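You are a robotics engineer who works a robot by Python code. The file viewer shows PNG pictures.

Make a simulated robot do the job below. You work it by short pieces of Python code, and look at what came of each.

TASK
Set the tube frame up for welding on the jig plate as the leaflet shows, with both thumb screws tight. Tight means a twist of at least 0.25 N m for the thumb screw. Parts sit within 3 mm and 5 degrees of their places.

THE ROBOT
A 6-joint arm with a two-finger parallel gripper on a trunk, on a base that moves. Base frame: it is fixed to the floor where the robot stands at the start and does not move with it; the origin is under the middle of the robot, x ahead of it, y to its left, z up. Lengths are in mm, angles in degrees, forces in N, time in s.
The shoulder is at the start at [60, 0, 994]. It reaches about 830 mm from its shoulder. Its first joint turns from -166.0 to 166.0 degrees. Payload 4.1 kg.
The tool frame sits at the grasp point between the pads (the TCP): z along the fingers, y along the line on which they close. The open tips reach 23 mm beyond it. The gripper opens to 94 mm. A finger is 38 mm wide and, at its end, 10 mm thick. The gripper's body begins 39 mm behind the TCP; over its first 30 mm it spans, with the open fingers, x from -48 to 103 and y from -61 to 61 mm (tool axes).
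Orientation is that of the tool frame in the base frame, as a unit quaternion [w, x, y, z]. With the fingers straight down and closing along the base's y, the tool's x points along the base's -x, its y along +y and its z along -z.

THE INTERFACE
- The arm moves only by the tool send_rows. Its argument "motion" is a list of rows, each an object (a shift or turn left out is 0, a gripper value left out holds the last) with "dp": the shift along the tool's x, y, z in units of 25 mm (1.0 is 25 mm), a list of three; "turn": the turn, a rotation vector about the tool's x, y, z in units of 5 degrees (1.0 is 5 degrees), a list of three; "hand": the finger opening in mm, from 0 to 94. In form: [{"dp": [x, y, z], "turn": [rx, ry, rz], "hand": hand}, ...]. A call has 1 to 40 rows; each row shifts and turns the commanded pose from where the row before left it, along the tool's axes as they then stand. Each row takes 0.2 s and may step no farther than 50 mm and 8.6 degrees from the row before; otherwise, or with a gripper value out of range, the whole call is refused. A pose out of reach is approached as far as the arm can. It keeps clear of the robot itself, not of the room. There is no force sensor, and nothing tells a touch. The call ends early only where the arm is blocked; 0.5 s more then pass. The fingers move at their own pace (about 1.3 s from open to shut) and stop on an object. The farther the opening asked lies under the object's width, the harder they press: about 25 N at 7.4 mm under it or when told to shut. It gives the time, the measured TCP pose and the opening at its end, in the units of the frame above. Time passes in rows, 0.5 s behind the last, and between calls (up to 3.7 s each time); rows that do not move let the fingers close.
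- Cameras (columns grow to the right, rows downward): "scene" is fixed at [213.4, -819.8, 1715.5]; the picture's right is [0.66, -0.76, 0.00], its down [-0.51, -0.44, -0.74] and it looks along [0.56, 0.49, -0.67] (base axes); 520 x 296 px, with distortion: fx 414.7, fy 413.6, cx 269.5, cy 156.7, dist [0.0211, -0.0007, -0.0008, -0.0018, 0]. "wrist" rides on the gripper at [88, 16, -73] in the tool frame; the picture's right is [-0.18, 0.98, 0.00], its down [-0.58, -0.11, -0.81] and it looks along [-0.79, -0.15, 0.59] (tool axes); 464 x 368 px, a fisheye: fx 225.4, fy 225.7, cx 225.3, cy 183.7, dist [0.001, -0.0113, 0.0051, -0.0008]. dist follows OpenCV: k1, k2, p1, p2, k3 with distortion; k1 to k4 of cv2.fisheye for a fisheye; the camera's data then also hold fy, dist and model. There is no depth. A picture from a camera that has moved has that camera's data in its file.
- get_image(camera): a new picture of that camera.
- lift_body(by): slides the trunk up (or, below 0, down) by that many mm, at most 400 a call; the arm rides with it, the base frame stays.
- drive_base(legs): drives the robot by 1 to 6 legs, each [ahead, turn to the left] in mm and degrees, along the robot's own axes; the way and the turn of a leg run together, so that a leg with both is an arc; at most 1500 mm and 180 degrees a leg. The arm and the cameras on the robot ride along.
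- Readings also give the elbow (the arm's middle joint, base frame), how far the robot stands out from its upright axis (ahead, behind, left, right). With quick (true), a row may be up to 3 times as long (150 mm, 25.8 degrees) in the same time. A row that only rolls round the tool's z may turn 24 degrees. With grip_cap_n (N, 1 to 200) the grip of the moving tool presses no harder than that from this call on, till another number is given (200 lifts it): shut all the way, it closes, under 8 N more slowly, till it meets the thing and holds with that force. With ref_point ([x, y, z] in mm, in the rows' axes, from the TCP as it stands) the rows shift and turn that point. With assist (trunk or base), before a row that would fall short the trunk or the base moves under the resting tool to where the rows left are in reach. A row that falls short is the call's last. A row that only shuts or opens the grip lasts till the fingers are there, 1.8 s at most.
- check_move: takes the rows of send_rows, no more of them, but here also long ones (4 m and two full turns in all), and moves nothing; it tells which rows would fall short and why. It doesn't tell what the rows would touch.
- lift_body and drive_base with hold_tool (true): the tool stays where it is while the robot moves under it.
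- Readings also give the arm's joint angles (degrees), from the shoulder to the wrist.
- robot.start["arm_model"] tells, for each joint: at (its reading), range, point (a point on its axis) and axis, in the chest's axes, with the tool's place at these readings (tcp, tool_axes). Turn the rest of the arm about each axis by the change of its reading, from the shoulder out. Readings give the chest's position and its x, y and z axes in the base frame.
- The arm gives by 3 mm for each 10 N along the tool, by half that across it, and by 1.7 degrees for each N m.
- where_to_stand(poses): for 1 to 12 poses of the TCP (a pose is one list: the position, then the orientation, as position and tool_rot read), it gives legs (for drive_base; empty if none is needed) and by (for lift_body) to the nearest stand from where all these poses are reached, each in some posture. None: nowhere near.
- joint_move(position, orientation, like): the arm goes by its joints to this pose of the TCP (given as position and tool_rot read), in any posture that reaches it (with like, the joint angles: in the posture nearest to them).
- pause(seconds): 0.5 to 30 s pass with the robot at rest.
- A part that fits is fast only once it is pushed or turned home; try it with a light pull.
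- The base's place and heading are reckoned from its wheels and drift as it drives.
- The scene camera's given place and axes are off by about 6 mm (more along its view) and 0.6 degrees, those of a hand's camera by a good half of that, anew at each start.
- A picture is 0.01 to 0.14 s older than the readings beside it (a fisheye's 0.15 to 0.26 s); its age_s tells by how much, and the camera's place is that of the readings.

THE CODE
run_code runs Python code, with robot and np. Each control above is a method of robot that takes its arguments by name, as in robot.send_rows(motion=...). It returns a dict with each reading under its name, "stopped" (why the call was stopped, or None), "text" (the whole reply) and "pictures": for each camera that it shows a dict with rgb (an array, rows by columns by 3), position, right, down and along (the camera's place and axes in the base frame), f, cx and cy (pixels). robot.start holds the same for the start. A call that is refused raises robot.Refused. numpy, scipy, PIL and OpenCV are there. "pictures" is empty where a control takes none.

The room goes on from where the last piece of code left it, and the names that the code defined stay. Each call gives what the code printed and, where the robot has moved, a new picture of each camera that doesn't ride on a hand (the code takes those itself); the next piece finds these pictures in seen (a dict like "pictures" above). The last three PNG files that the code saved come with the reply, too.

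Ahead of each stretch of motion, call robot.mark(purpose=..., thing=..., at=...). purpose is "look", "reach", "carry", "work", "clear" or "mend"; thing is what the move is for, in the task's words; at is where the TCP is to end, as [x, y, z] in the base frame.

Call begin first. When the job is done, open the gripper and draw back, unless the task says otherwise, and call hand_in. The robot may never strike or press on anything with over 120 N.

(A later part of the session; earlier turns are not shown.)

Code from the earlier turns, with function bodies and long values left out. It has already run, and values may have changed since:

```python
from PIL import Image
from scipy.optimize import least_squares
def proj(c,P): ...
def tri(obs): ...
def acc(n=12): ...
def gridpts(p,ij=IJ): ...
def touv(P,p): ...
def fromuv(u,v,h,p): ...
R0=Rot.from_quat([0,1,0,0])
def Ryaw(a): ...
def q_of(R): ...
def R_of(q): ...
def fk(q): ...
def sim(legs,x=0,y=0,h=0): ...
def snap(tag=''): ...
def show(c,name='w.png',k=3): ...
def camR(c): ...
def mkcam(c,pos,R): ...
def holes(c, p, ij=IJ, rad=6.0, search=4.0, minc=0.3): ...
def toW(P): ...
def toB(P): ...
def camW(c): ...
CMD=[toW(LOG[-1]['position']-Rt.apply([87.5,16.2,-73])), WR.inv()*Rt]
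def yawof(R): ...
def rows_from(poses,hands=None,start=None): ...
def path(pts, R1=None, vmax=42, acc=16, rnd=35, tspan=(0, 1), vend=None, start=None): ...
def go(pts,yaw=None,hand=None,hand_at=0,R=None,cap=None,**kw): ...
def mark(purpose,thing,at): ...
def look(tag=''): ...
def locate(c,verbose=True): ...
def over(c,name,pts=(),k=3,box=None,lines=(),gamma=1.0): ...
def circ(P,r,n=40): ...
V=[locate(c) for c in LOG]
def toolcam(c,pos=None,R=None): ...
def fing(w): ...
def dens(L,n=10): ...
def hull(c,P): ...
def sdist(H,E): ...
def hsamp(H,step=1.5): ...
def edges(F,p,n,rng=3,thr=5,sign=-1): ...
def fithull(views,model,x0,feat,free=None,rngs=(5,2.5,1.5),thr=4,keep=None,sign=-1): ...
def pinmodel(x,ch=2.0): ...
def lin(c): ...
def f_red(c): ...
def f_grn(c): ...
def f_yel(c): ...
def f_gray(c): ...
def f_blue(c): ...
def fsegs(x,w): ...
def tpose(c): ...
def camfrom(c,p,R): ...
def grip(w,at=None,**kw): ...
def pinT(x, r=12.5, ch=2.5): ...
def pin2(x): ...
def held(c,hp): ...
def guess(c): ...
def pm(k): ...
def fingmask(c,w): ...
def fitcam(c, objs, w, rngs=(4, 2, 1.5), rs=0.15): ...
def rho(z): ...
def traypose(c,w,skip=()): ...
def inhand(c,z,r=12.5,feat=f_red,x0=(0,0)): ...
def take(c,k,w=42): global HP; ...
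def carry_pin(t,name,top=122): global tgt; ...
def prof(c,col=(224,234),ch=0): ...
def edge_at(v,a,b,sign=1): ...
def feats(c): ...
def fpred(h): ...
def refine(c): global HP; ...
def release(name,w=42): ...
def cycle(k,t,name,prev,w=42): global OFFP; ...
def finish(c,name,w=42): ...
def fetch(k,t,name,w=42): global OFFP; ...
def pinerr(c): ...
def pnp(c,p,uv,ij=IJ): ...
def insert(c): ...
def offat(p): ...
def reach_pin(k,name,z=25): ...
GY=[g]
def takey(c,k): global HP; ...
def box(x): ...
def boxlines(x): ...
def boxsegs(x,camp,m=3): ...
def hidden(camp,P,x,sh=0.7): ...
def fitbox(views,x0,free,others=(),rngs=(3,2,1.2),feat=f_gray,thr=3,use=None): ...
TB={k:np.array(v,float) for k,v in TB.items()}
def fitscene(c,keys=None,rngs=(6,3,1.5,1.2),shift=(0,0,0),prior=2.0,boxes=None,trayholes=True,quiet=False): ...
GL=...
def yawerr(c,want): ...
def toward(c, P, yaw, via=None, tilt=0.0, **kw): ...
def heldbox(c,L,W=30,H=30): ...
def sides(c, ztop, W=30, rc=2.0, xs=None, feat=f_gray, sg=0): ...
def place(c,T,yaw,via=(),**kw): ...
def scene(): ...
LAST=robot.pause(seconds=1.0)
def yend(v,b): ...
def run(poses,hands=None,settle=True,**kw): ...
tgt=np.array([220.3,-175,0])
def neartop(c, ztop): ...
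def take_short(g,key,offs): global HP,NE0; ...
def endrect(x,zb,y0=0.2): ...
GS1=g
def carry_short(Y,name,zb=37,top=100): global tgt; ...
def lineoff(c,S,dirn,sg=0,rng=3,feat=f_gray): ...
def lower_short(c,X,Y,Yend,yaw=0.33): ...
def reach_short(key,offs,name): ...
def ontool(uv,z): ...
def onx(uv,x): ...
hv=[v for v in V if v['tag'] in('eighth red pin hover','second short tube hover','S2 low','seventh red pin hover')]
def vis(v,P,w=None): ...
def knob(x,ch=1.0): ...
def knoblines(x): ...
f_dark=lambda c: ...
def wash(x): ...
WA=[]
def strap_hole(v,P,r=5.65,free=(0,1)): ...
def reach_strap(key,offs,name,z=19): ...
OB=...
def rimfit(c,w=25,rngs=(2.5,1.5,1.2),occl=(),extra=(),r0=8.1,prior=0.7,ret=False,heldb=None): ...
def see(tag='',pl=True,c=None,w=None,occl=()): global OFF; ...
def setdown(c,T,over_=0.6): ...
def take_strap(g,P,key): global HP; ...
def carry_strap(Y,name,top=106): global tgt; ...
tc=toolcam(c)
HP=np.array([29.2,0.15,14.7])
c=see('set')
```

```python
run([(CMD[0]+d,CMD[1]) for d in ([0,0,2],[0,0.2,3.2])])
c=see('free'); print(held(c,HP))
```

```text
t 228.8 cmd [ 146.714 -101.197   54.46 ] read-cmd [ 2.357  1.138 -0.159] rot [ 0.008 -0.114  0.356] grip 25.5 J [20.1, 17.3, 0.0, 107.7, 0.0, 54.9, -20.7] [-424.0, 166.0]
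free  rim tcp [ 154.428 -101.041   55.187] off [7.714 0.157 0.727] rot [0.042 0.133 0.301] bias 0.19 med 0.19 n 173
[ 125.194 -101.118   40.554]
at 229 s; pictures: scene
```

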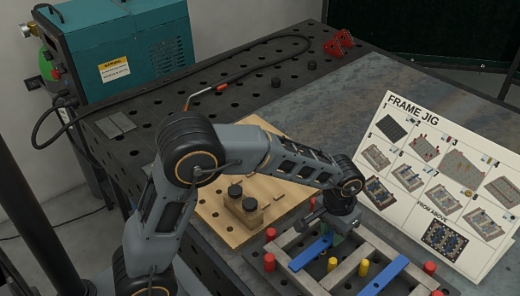

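```python
run([(CMD[0]+[0,1.1,0],CMD[1])])
c=see('free'); print(held(c,HP))
```

```text
t 229.5 cmd [ 146.714 -100.097   54.46 ] read-cmd [1.354 1.411 0.641] rot [ 0.008 -0.114  0.356] grip 25.5 J [19.9, 17.1, 0.0, 107.9, 0.0, 54.9, -20.5] [-424.0, 166.0]
free  rim tcp [154.707 -99.623  56.916] off [7.993 0.474 2.456] rot [-0.007  0.071  0.31 ] bias 0.27 med 0.15 n 167
[125.489 -99.717  42.252]
at 230 s; pictures: scene
```

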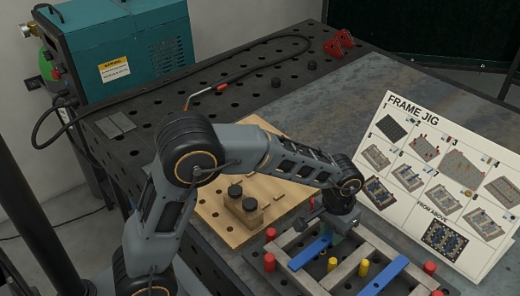

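```python
run([(CMD[0]+d,CMD[1]) for d in ([-0.2,0,-1.5],[-0.3,0,-2.8])])
c=see('set'); print(held(c,HP),strap_hole(c,(125,-100,40),r=5.75))
```

```text
t 230.3 cmd [ 146.414 -100.097   51.66 ] read-cmd [0.353 1.327 0.641] rot [-0.008  0.114  0.356] grip 25.5 J [19.9, 17.3, 0.0, 108.1, -0.1, 54.8, -20.4] [-424.0, 166.0]
set  rim tcp [153.314 -98.954  54.984] off [6.9   1.143 3.324] rot [0.09  0.24  0.372] bias 0.22 med 0.19 n 175
[124.052 -99.055  40.407] (array([124.558, -99.133,   5.75 ,  40.   ]), 0.19, 46)
at 230 s; pictures: scene
```

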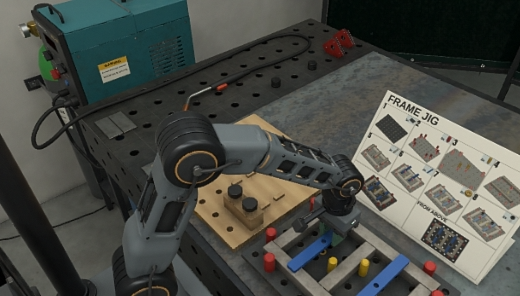

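```python
release('second strap',40); HELD=None
OB.append(np.array([124.4,-99.1,90,214,26,30,40.]))
c=see('B1 rel'); print(strap_hole(c,(125,-100,40),r=5.75)); VB1=[c]
def washfit(vs,x0,free=(0,1)):
    return fithull(vs,wash,x0,f_yel,free=list(free),rngs=(4,2,1.5),thr=3)
def trayonly(c,P,yaw,prior=3):
    # camera pose from the empty tray holes
    return fitscene(camfrom(c,np.array(P,float),Ryaw(yaw)),boxes={'blk2':np.array([63,125.5,0,1,1,-14,-13.9,20])},rngs=(6,3,1.5,1.2),prior=prior)
P=np.array([118.7,347.1,50]); mark('reach','first washer',(118.7,347.1,12)); OT=np.array([8.7,2.5,2])
a=CMD[0].copy(); a[2]=98
go([a,np.array([P[0],P[1],98])-OT,P-OT],yaw=0,vmax=46,acc=17,vend=10,rnd=25)
c=see('W1 above',pl=False); g=trayonly(c,P,0); GW=[g]
for x0 in WA: print(washfit([g],x0)[:2], washfit([g,GL[3],GY[0],GY[1]],x0,(0,1,2,3,4))[:2])
over(g,'a.png',g['e'],k=3,lines=[circ((x[0],x[1],x[4]),x[2]) for x in WA]); over(g,'b.png',k=12,box=(190,70,290,150),gamma=0.8);
```

```text
B1 rel  rim tcp [153.595 -98.941  54.951] off [7.181 1.156 3.291] rot [0.102 0.174 0.396] bias 0.25 med 0.15 n 164
(array([124.821, -99.193,   5.75 ,  40.   ]), 0.22, 46)
t 234.8 cmd [110.  344.6  48. ] read-cmd [-3.657  2.376 -0.199] rot [-0.008  0.114  0.522] grip 39.4 J [-40.1, 24.8, 0.0, 97.9, 0.2, 57.4, 39.4] [-424.0, 166.0]
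  scene tcp [115.564 348.903  49.898] off [5.564 4.303 1.898] rot [-0.109  0.076  0.41 ] med 0.13 n 104
(array([118.888, 347.254,  12.644, -14.636,  -4.478]), 0.17643889243880978) (array([118.805, 347.208,  12.737, -14.431,  -4.559]), 0.22080840982223787)
(array([119.102, 417.714,  13.195, -13.997,  -4.761]), 0.3129897505987306) (array([118.883, 417.689,  13.034, -14.097,  -4.727]), 0.22864144724938862)
at 235 s; pictures: scene, a.png, b.png
```

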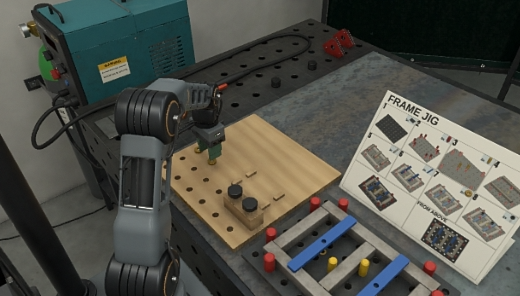

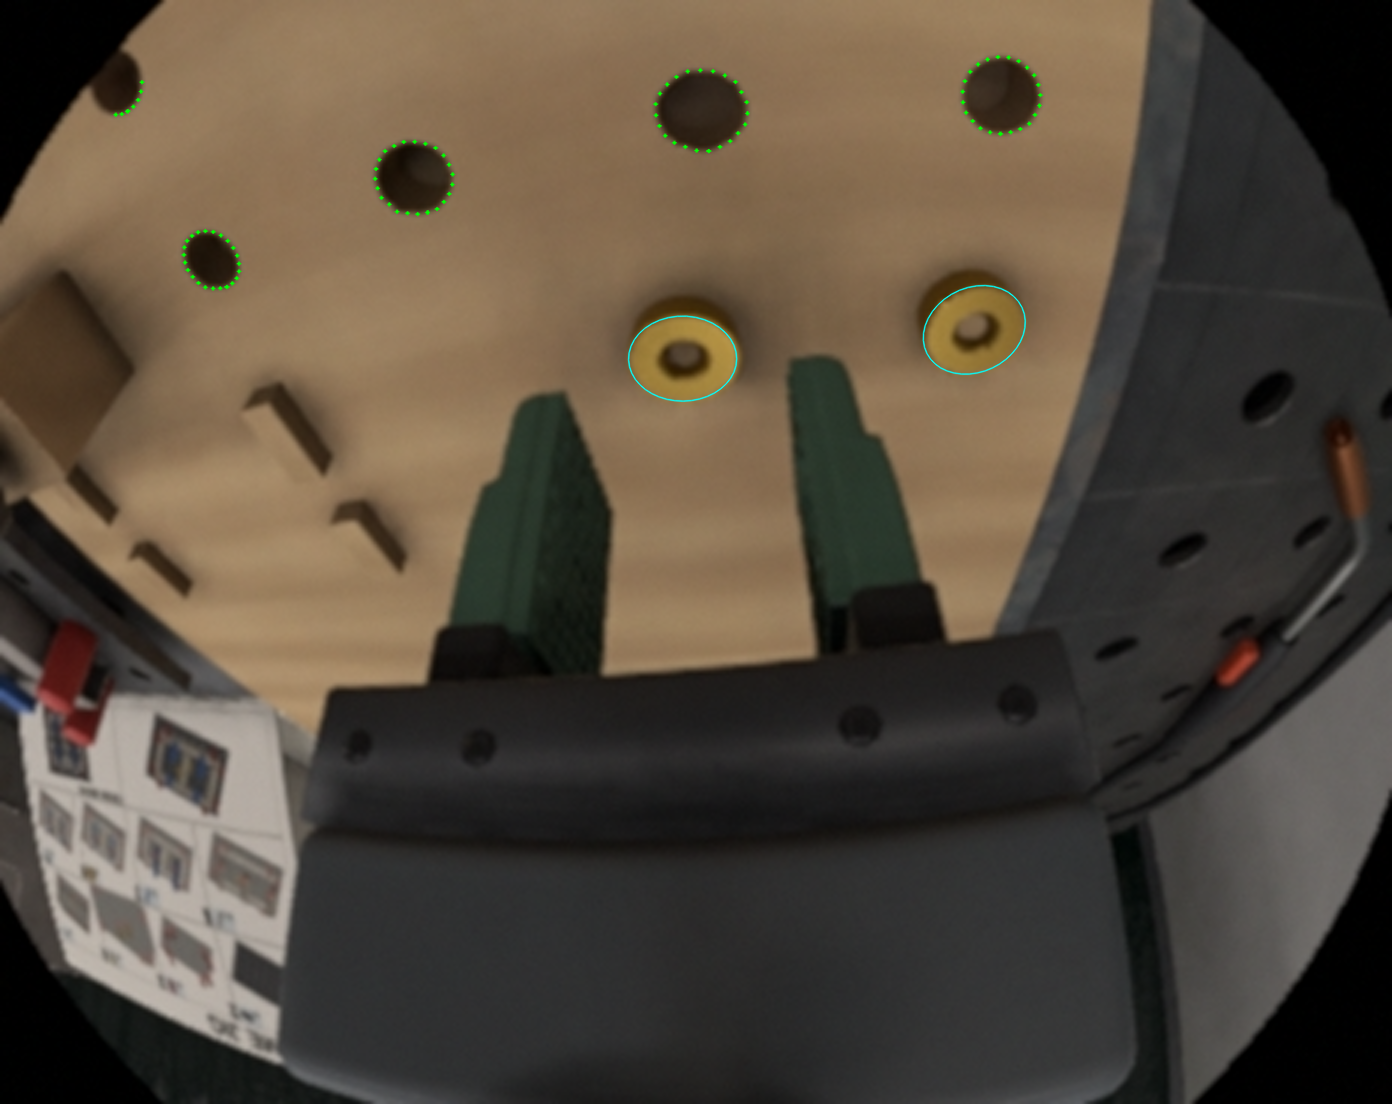

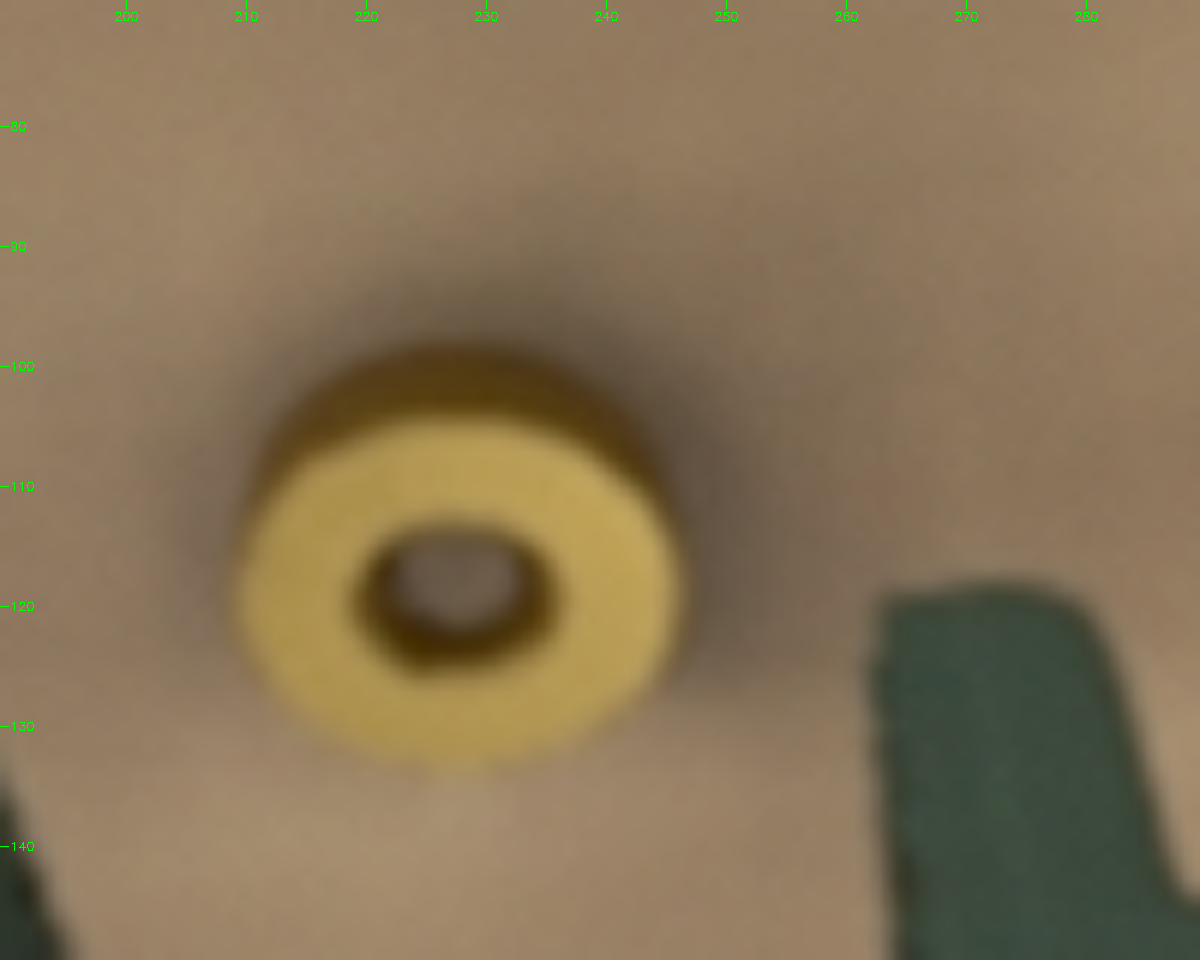

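```python
def ringfit(vs,x0,free=(0,1),rngs=(3,1.5,1.2)):
    # bright top face of a washer: outer rim and bore; x = X,Y,z,ro,ri
    x=np.array(x0,float); free=list(free); t=np.linspace(0,2*np.pi,48,endpoint=False); ring=np.c_[np.cos(t),np.sin(t),0*t]; T=np.c_[-np.sin(t),np.cos(t),0*t]
    pts=lambda x:np.r_[x[:3]+x[3]*ring,x[:3]+x[4]*ring]; N=np.r_[ring,-ring]
    for rng in rngs:
        D=[]
        for v in vs:
            a=lin(v); F=3*(a[...,0]+a[...,1]-1.2*a[...,2]); P=pts(x); p=proj(v,P); d=proj(v,P+0.1*np.r_[T,T])-p; n=np.c_[d[:,1],-d[:,0]]; n/=np.linalg.norm(n,axis=1)[:,None]
            n*=np.sign(((proj(v,P+0.1*N)-p)*n).sum(1))[:,None]; e,ok=edges(F,p,n,rng,4); D.append((v,e,n,ok))
        def res(y):
            xx=x.copy(); xx[free]=y; return np.concatenate([((proj(v,pts(xx))-e)*n).sum(1)[ok] for v,e,n,ok in D])
        r=least_squares(res,x[free],loss='cauchy',f_scale=0.25); x[free]=r.x
    return x,round(np.median(np.abs(r.fun)),2),len(r.fun)
WT=[]
for x0 in WA:
    x,e,n=ringfit([g,GL[3],GY[0],GY[1],GL[0]],[x0[0],x0[1],-5.5,13,6],range(5)); print(x,e,n); WT.append(x)
P=np.array([WT[0][0],WT[0][1],12.3])
toward(g,P,0.2,vmax=16,acc=9,vend=5,tspan=(0,0.6))
c=see('W1 at',pl=False); g=trayonly(c,P,0.2); print(ringfit([g],WT[0])); show(g,'a.png')
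```

```text
[118.945 346.94   -5.37   12.419   5.814] 0.4 430
[118.835 417.644  -5.571  12.329   5.718] 0.46 391
t 236.0 cmd [113.381 342.638  10.402] read-cmd [-2.09   2.214 -0.801] rot [-0.008  0.114  0.732] grip 39.4 J [-39.6, 28.5, 0.0, 99.4, 0.2, 52.3, 38.9] [-424.0, 166.0]
  scene tcp [119.481 346.79   13.441] off [6.1   4.153 3.039] rot [-0.11   0.094  0.548] med 0.14 n 98
(array([118.839, 347.48 ,  -5.37 ,  12.419,   5.814]), np.float64(0.57), 96)
at 236 s; pictures: scene, a.png
```

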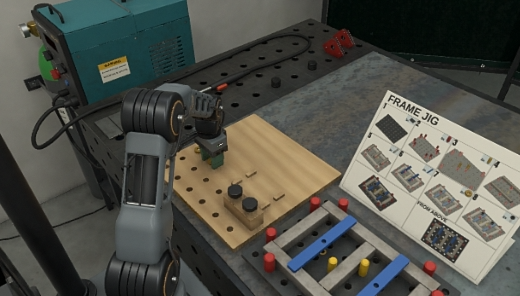

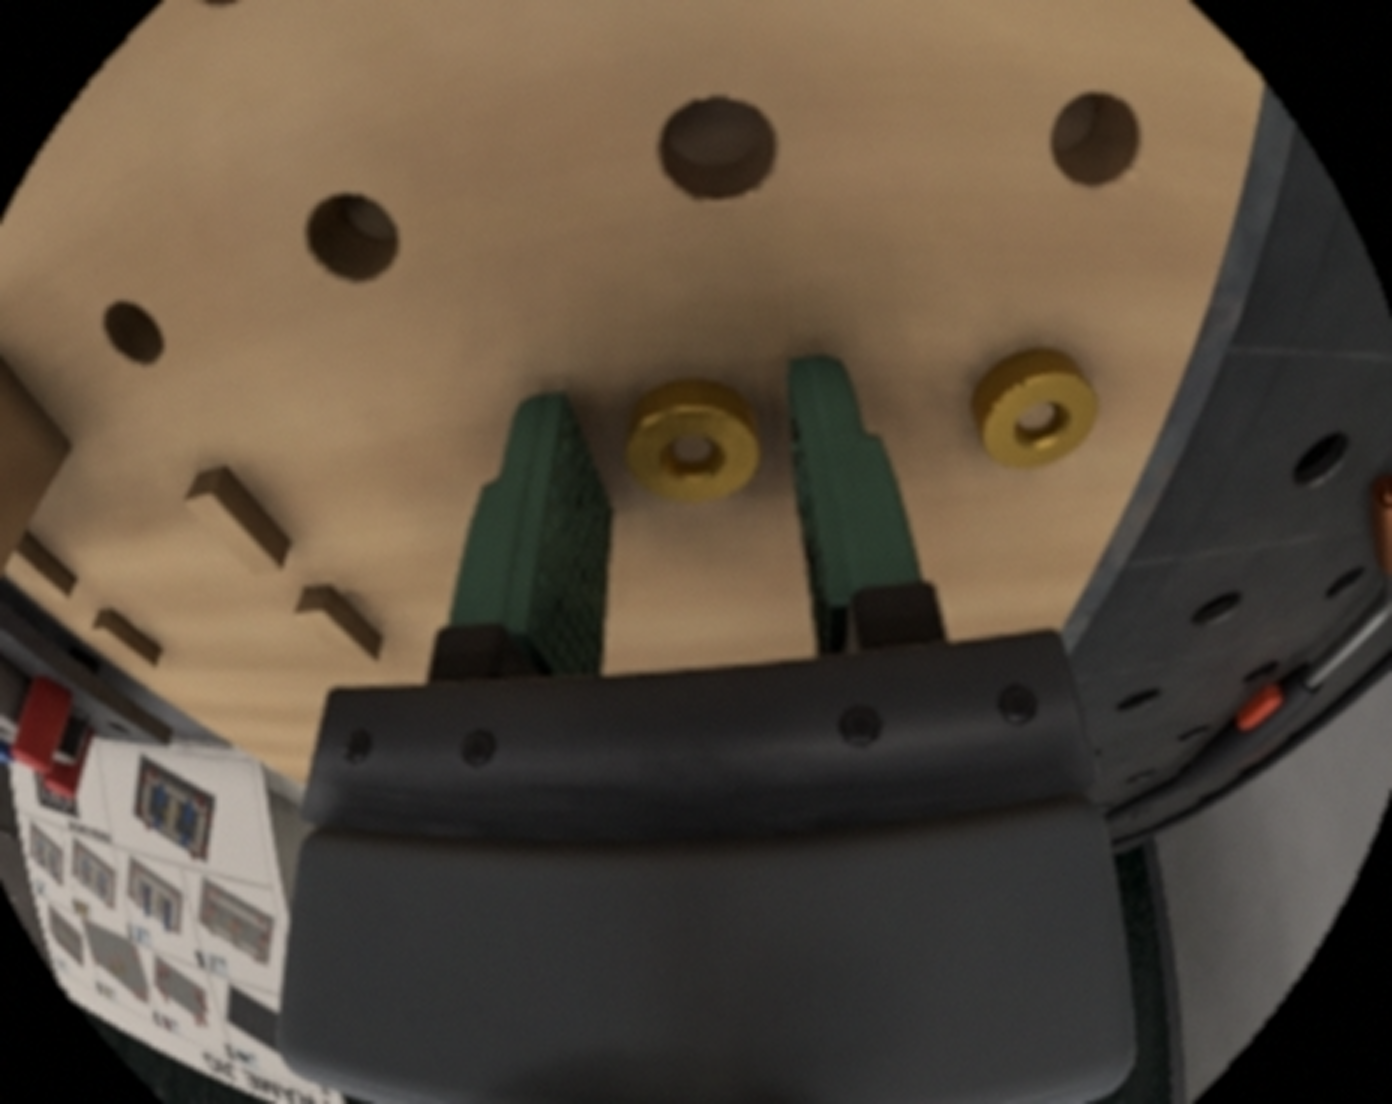

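```python
def take_washer(g,w):
    global HP,HELD
    p=tpose(g)[0]; d=np.array([0,w[1]+0.2-p[1],min(0,12.2-p[2])])
    grip(0,at=CMD[0]+d)
    c=see('W grip',pl=False); g=trayonly(c,p+d,0.2); p,R=tpose(g); HP=R.inv().apply(np.array([w[0],w[1]+0.2,-5.7])-p)
    x=ringfit([toolcam(g)],[HP[0],0,HP[2],12.6,5.8]); print(HP,x,LAST['grip_width']); assert 23<LAST['grip_width']<27
    HP[1]=0.1; HELD=np.array([HP[0],0,0,26,26,HP[2],HP[2]+8]); return g
def carry_washer(T,name,top=104):
    global tgt
    tgt=np.array([T[0],T[1],48.]); P=tgt+[0,0,16]-R0.apply(HP); mark('carry',name,P-[0,0,16]); hov=P-(np.array([7.6+0.005*T[1],1.5+0.003*T[1],2]))
    a=CMD[0].copy(); a[2]=top; b=hov.copy(); b[2]=top
    go([a,b,hov],yaw=0,vmax=44,acc=12,vend=7,rnd=28)
    c=see(name+' hover'); print(held(c,HP)-tgt,ringfit([toolcam(c)],[HP[0],0,HP[2],12.6,5.8])); return c
g=take_washer(g,WT[0]); GW.append(g)
c=carry_washer((124.5,-250.3),'first washer'); print('strap 2',strap_hole(c,(125,-100,40),r=5.75))
over(c,'a.png',c['e'],k=3)
Image.fromarray(np.hstack([over(toolcam(v),None,k=9,box=(190,100,270,180),gamma=0.7,lines=[circ(HP,12.8),circ(HP,5.8)]) for v in (g,c)])).save('b.png')
```

```text
t 236.9 cmd [113.381 342.987   9.161] read-cmd [-2.203  1.949  0.44 ] rot [0.099 0.236 0.16 ] grip 25.1 J [-39.7, 28.5, 0.0, 99.4, 0.1, 52.3, 39.5] [-424.0, 166.0]
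  scene tcp [119.489 347.021  12.253] off [6.108 4.034 3.093] rot [-0.093  0.085  0.134] med 0.17 n 100
[ 0.518  0.148 17.954] (array([-0.004,  0.255, 17.954, 12.6  ,  5.8  ]), np.float64(0.66), 80) 25.1
t 241.3 cmd [ 118.669 -251.149   79.954] read-cmd [3.778 0.849 0.647] rot [ 0.016 -0.229  0.522] grip 25.1 J [38.5, 23.8, 0.0, 93.4, 0.1, 62.7, -39.2] [-424.0, 166.0]
first washer hover  rim tcp [ 127.477 -250.293   83.544] off [8.808 0.856 3.59 ] rot [-0.233  0.092  0.394] bias 0.16 med 0.14 n 151
[ 2.431  0.03  17.591] (array([-0.278, -0.229, 17.954, 12.6  ,  5.8  ]), np.float64(0.51), 96)
strap 2 (array([125.336, -98.716,   5.75 ,  40.   ]), 0.09, 23)
at 241 s; pictures: scene, a.png, b.png
```

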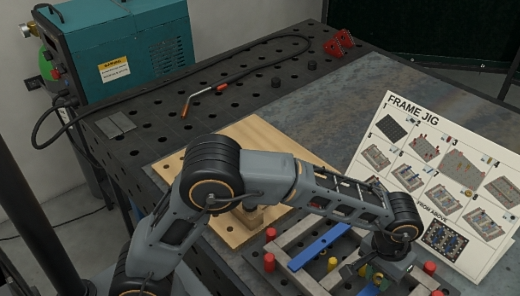

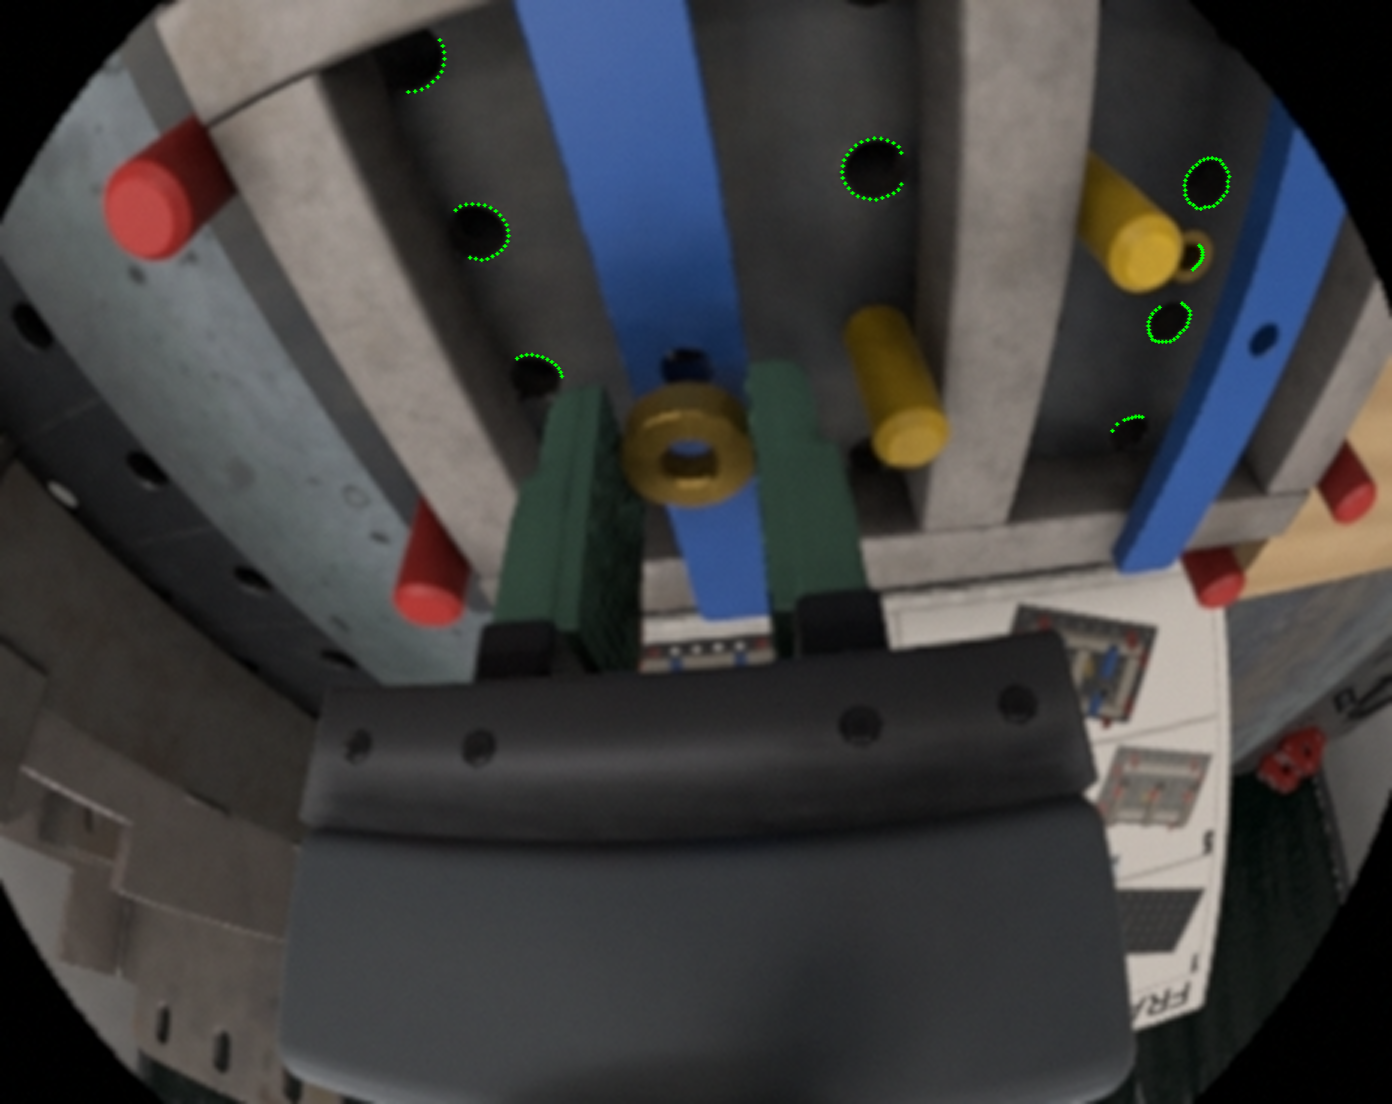

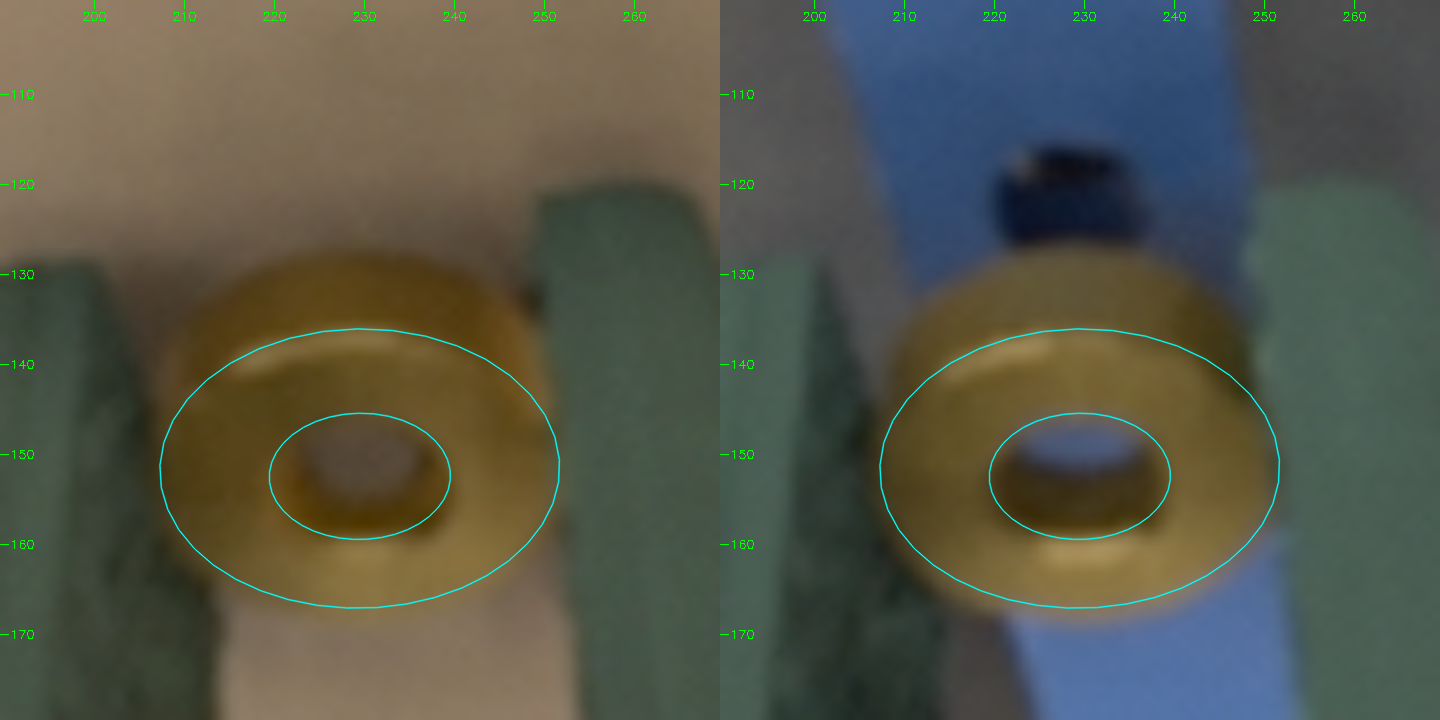

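```python
HP=np.array([-0.1,0.05,17.95])
mark('carry','first washer',(124.5,-250.3,66))
place(c,(124.5,-250.3,51),0.3,vmax=8,acc=5,vend=4)
c=see('w1 low'); print(held(c,HP), tpose(c)[0], yawerr(c,0.3))
print(ringfit([toolcam(c)],[HP[0],0,HP[2],12.6,5.8]))
h=held(c,HP)
over(c,'a.png',k=5,box=(140,90,330,290),lines=[circ(h,12.6),circ(h,5.8),circ((124.3,-250.5,40),5.75)],gamma=0.7)
show(c,'b.png',2)
```

```text
t 242.3 cmd [ 115.592 -251.206   65.36 ] read-cmd [ 3.688  1.87  -1.459] rot [ 0.122 -0.106  0.615] grip 25.1 J [38.7, 24.3, 0.0, 95.4, 0.2, 60.2, -39.4] [-424.0, 166.0]
w1 low  rim tcp [ 123.989 -249.856   67.966] off [8.397 1.35  2.606] rot [-0.279 -0.077  0.368] bias 0.25 med 0.19 n 127
[ 124.113 -249.893   50.016] [ 123.989 -249.856   67.966] [-0.279 -0.078 -0.026]
(array([-0.051, -0.154, 17.95 , 12.6  ,  5.8  ]), np.float64(0.43), 96)
at 242 s; pictures: scene, a.png, b.png
```

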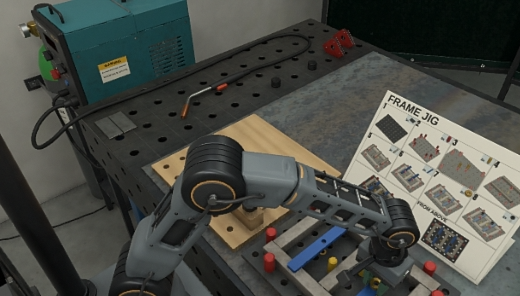

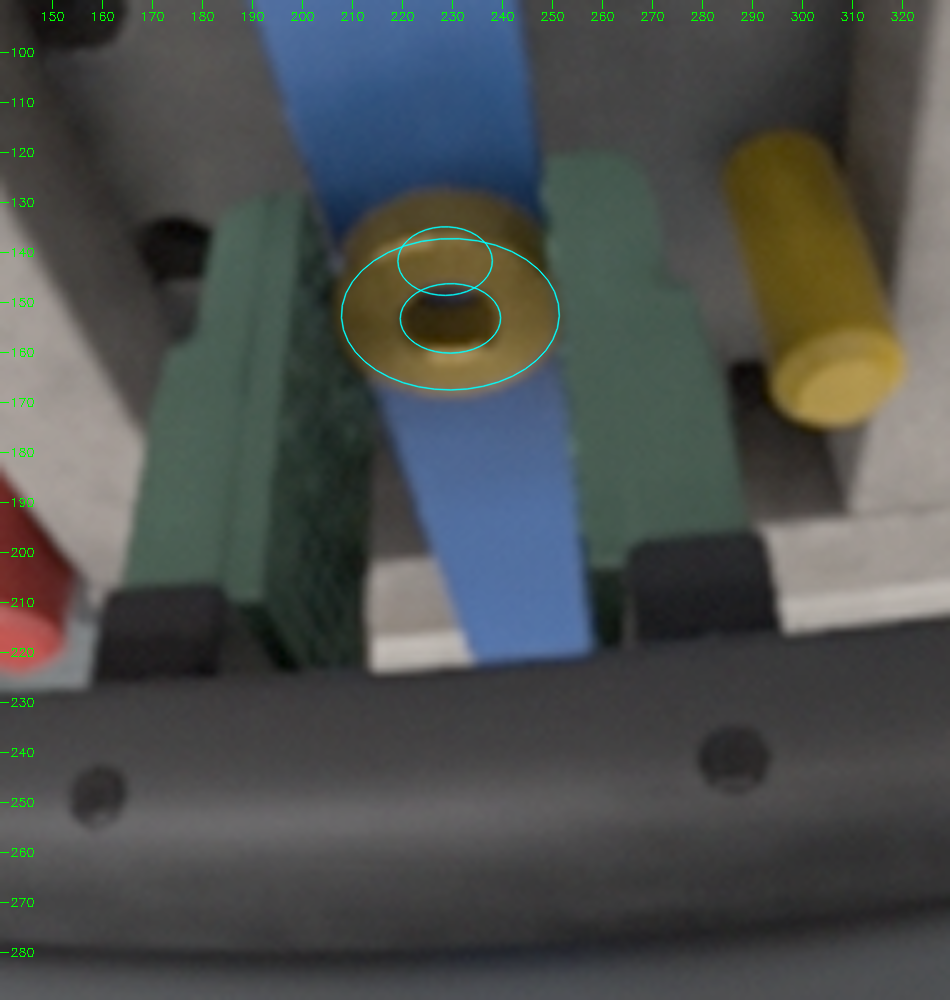

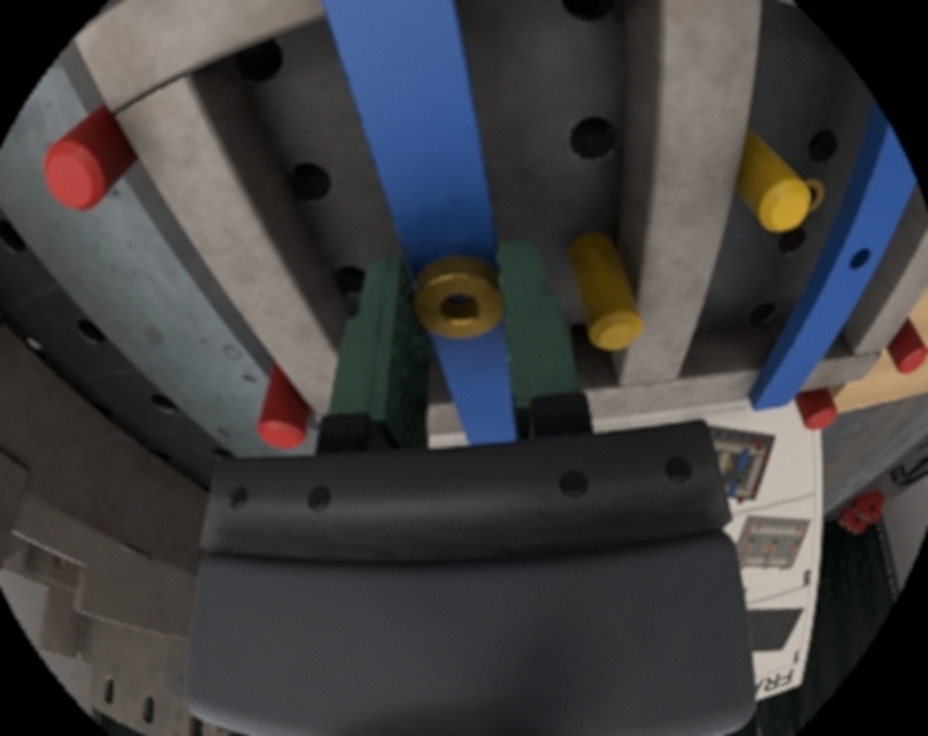

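```python
c=setdown(c,(124.5,-250.2,48),over_=0.6)
print(ringfit([toolcam(c)],[HP[0],0,HP[2],12.6,5.8]))
h=held(c,HP)
over(c,'a.png',k=5,box=(140,90,330,290),lines=[circ(h,12.6),circ(h,5.8)],gamma=0.7)
```

```text
t 243.2 cmd [ 115.979 -251.513   62.744] read-cmd [2.523 1.965 0.257] rot [ 0.008 -0.114  0.615] grip 25.1 J [38.7, 24.4, 0.0, 95.4, 0.1, 60.0, -39.4] [-424.0, 166.0]
set  rim tcp [ 123.448 -249.898   66.329] off [7.469 1.615 3.586] rot [-0.233 -0.079  0.43 ] bias 0.29 med 0.2 n 116
[ 123.573 -249.921   48.38 ] [-0.232 -0.079  0.007]
(array([-0.028, -0.119, 17.95 , 12.6  ,  5.8  ]), np.float64(0.5), 96)
at 243 s; pictures: scene, a.png
```

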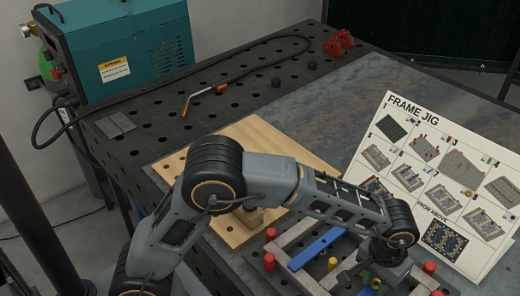

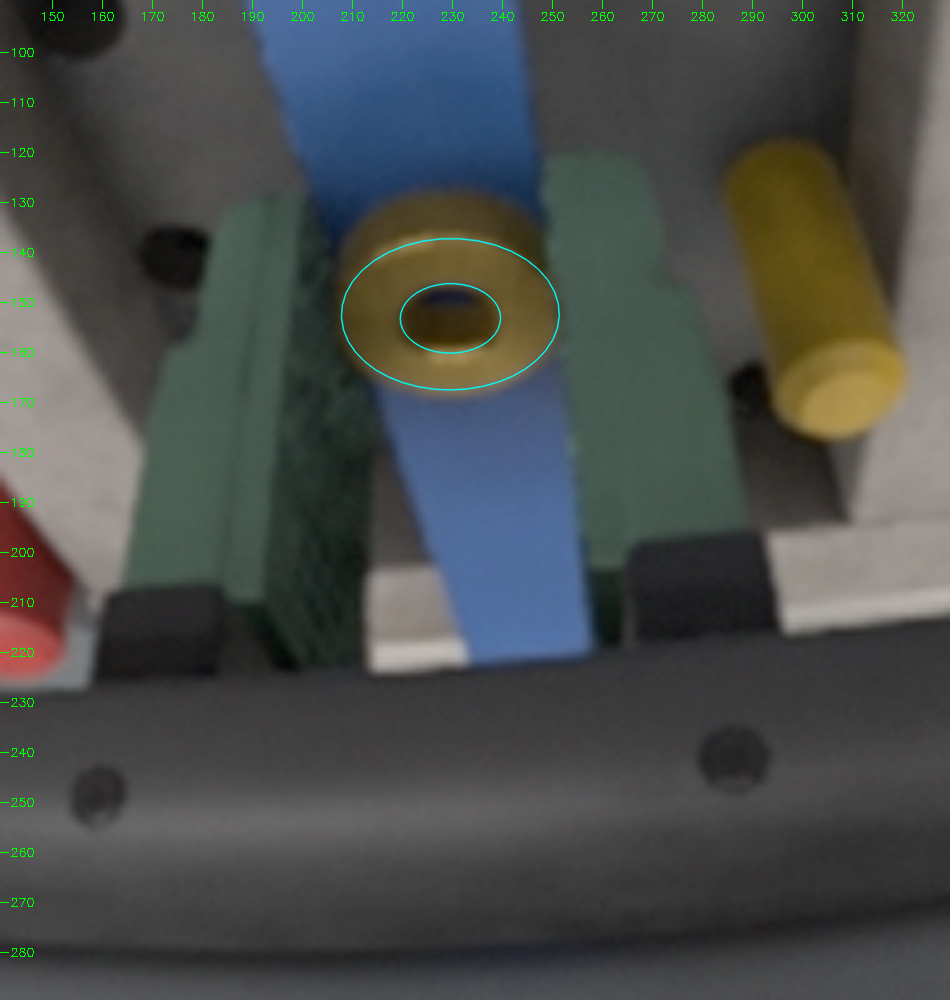

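```python
run([(CMD[0]+[1.3,-0.2,0.3],CMD[1])])
c=see('w1 nudge'); print(held(c,HP), tpose(c)[0])
over(c,'a.png',k=5,box=(140,90,330,290),lines=[circ(held(c,HP),12.6),circ(held(c,HP),5.8)],gamma=0.7)
```

```text
t 243.7 cmd [ 117.279 -251.713   63.044] read-cmd [ 1.689  1.727 -0.143] rot [ 0.008 -0.114  0.615] grip 25.1 J [38.7, 24.6, 0.0, 95.2, 0.1, 60.2, -39.3] [-424.0, 166.0]
w1 nudge  rim tcp [ 123.718 -250.189   66.46 ] off [6.439 1.524 3.417] rot [-0.313 -0.083  0.372] bias 0.22 med 0.21 n 129
[ 123.844 -250.237   48.51 ] [ 123.718 -250.189   66.46 ]
at 244 s; pictures: scene, a.png
```

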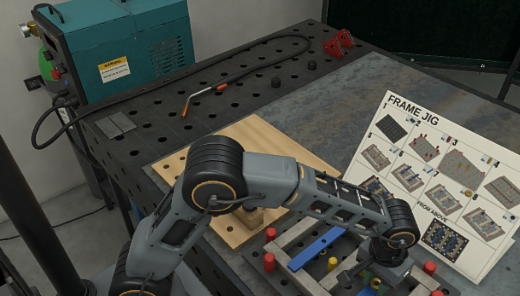

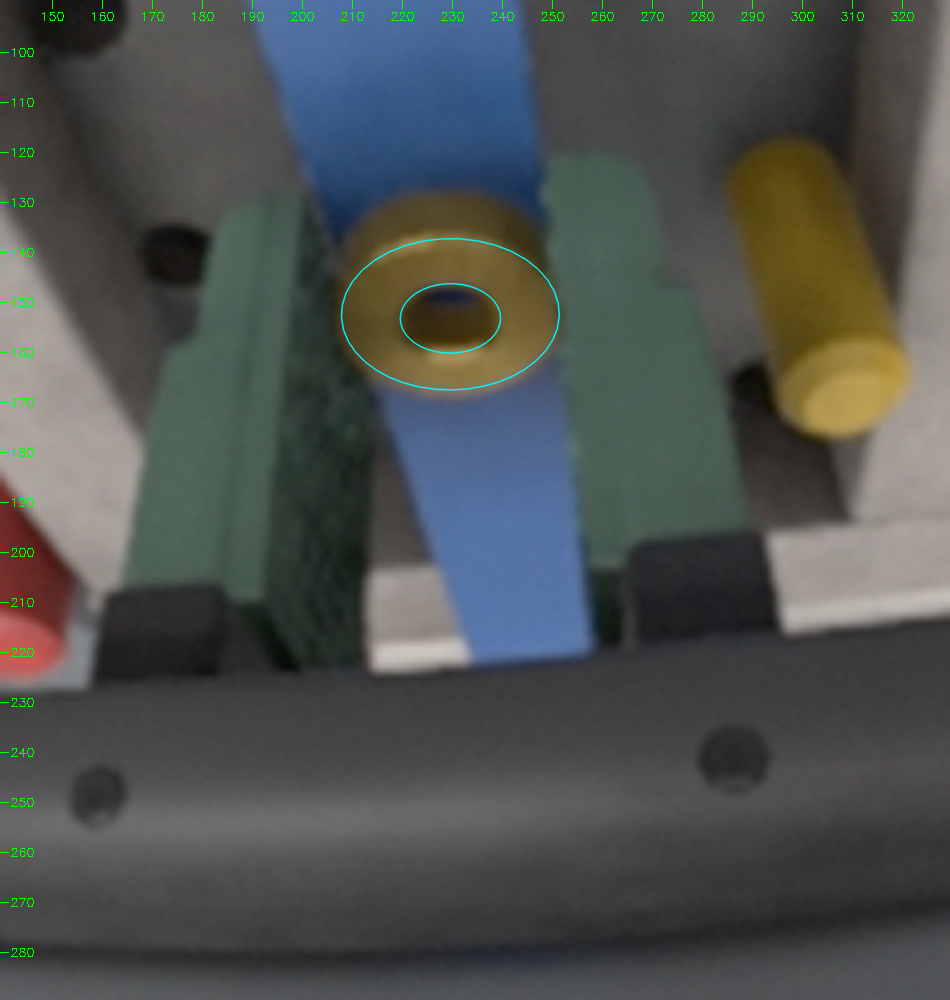

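```python
release('first washer',40); HELD=None
c=see('w1 rel'); print(ringfit([c],[124,-250.2,48,12.6,5.8]))
over(c,'a.png',k=5,box=(140,90,330,290),gamma=0.7)
s=scene(); w=WT[1]
over(s,'b.png',k=6,box=(150,110,300,230),lines=[circ((w[0],w[1],w[2]),12.6)])
```

```text
w1 rel  rim tcp [ 124.642 -250.89    64.934] off [7.363 0.824 1.89 ] rot [-0.325 -0.022  0.387] bias 0.25 med 0.2 n 113
(array([ 124.487, -250.925,   48.   ,   12.6  ,    5.8  ]), np.float64(0.47), 96)
at 245 s; pictures: scene, a.png, b.png
```

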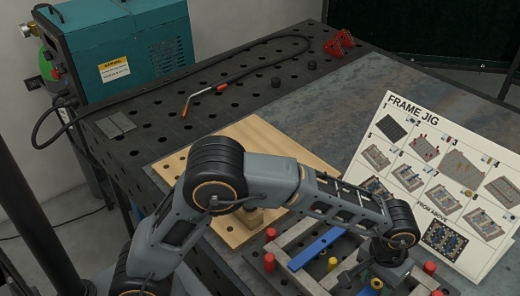

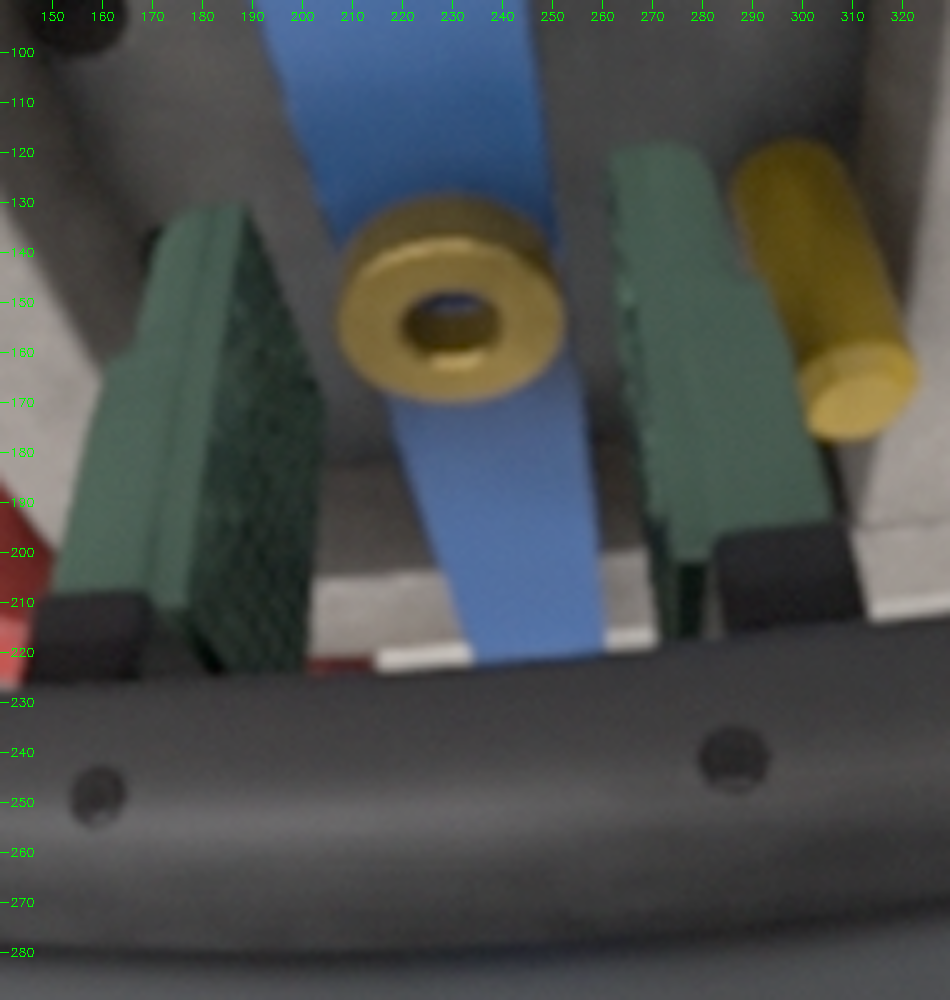

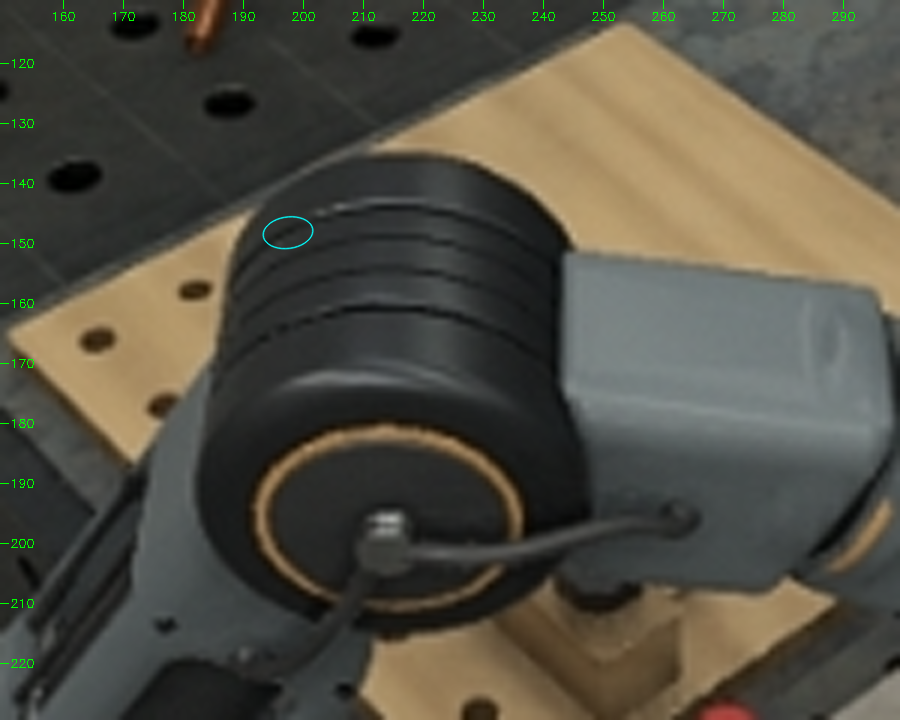

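```python
w=WT[1]; P=np.array([w[0],w[1],50.]); offT=np.array([6,4,2.5])
mark('reach','second washer',(w[0],w[1],12.3))
a=CMD[0].copy(); a[2]=100; b=P-offT; b2=b.copy(); b2[2]=100
go([a,b2,b],yaw=0,vmax=44,acc=12,vend=7,rnd=28)
c=see('w2 hover',pl=False); g=trayonly(c,P,0); print(tpose(g)[0],tpose(g)[0]-CMD[0],yawerr(g,0))
x=ringfit([g],[w[0],w[1],w[2],12.4,5.8]); print(x)
over(g,'a.png',k=2,lines=[circ(x[0][:3],12.4),circ(x[0][:3],5.8)])
```

```text
t 249.1 cmd [112.835 413.644  47.5  ] read-cmd [-1.846  2.272 -0.499] rot [0.    0.    0.522] grip 40.1 J [-45.8, 33.1, 0.0, 84.6, 0.0, 62.2, 45.2] [-424.0, 166.0]
  scene tcp [119.529 418.326  51.886] off [6.694 4.682 4.386] rot [-0.092  0.089  0.311] med 0.11 n 96
[119.529 418.326  51.886] [6.694 4.682 4.386] [-0.092  0.089  0.311]
(array([119.48 , 418.008,  -5.571,  12.4  ,   5.8  ]), np.float64(0.42), 96)
at 249 s; pictures: scene, a.png
```

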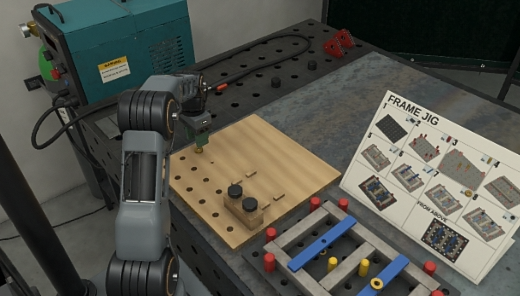

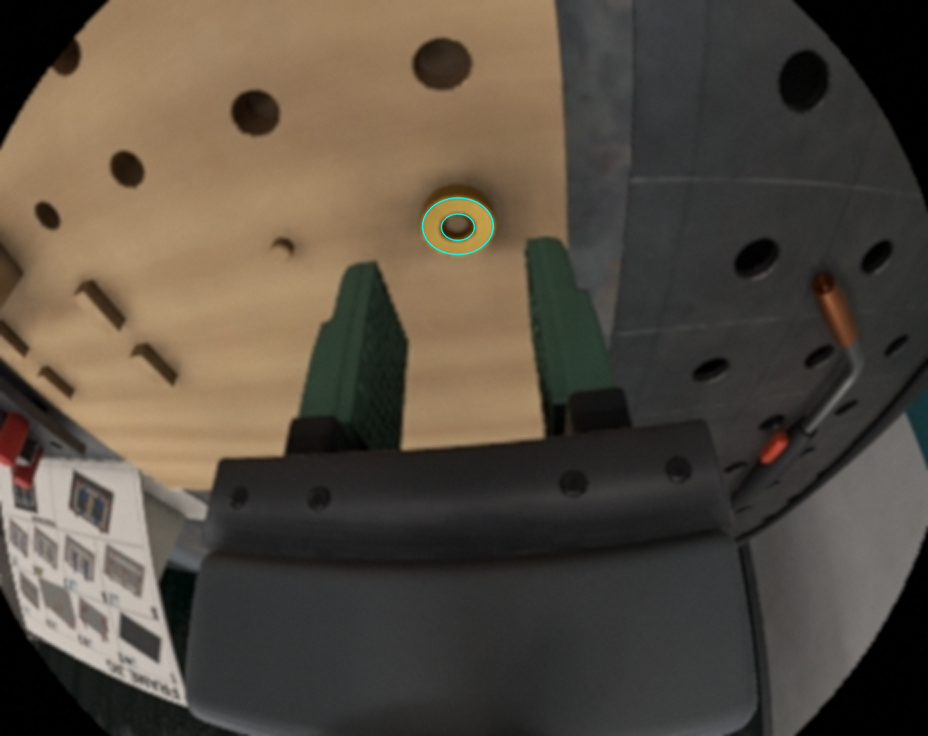

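```python
P=np.array([119.2,417.9,13.0])
toward(g,P,0.2,vmax=14,acc=7,vend=4)
c=see('w2 low',pl=False); g=trayonly(c,P,0.2); print(tpose(g)[0],tpose(g)[0]-CMD[0],yawerr(g,0.2))
x=ringfit([g],[w[0],w[1],w[2],12.4,5.8]); print(x)
over(g,'a.png',k=2,lines=[circ(x[0][:3],12.4),circ(x[0][:3],5.8)])
```

```text
t 250.5 cmd [112.506 413.218   8.614] read-cmd [-0.076  1.791  0.186] rot [0.    0.    0.633] grip 40.1 J [-45.7, 36.1, 0.0, 86.8, 0.0, 57.1, 45.2] [-424.0, 166.0]
  scene tcp [119.446 418.009  12.592] off [6.941 4.791 3.977] rot [-0.116  0.079  0.397] med 0.19 n 89
[119.446 418.009  12.592] [6.941 4.791 3.977] [-0.116  0.079  0.086]
(array([119.425, 418.108,  -5.571,  12.4  ,   5.8  ]), np.float64(0.55), 85)
at 250 s; pictures: scene, a.png
```

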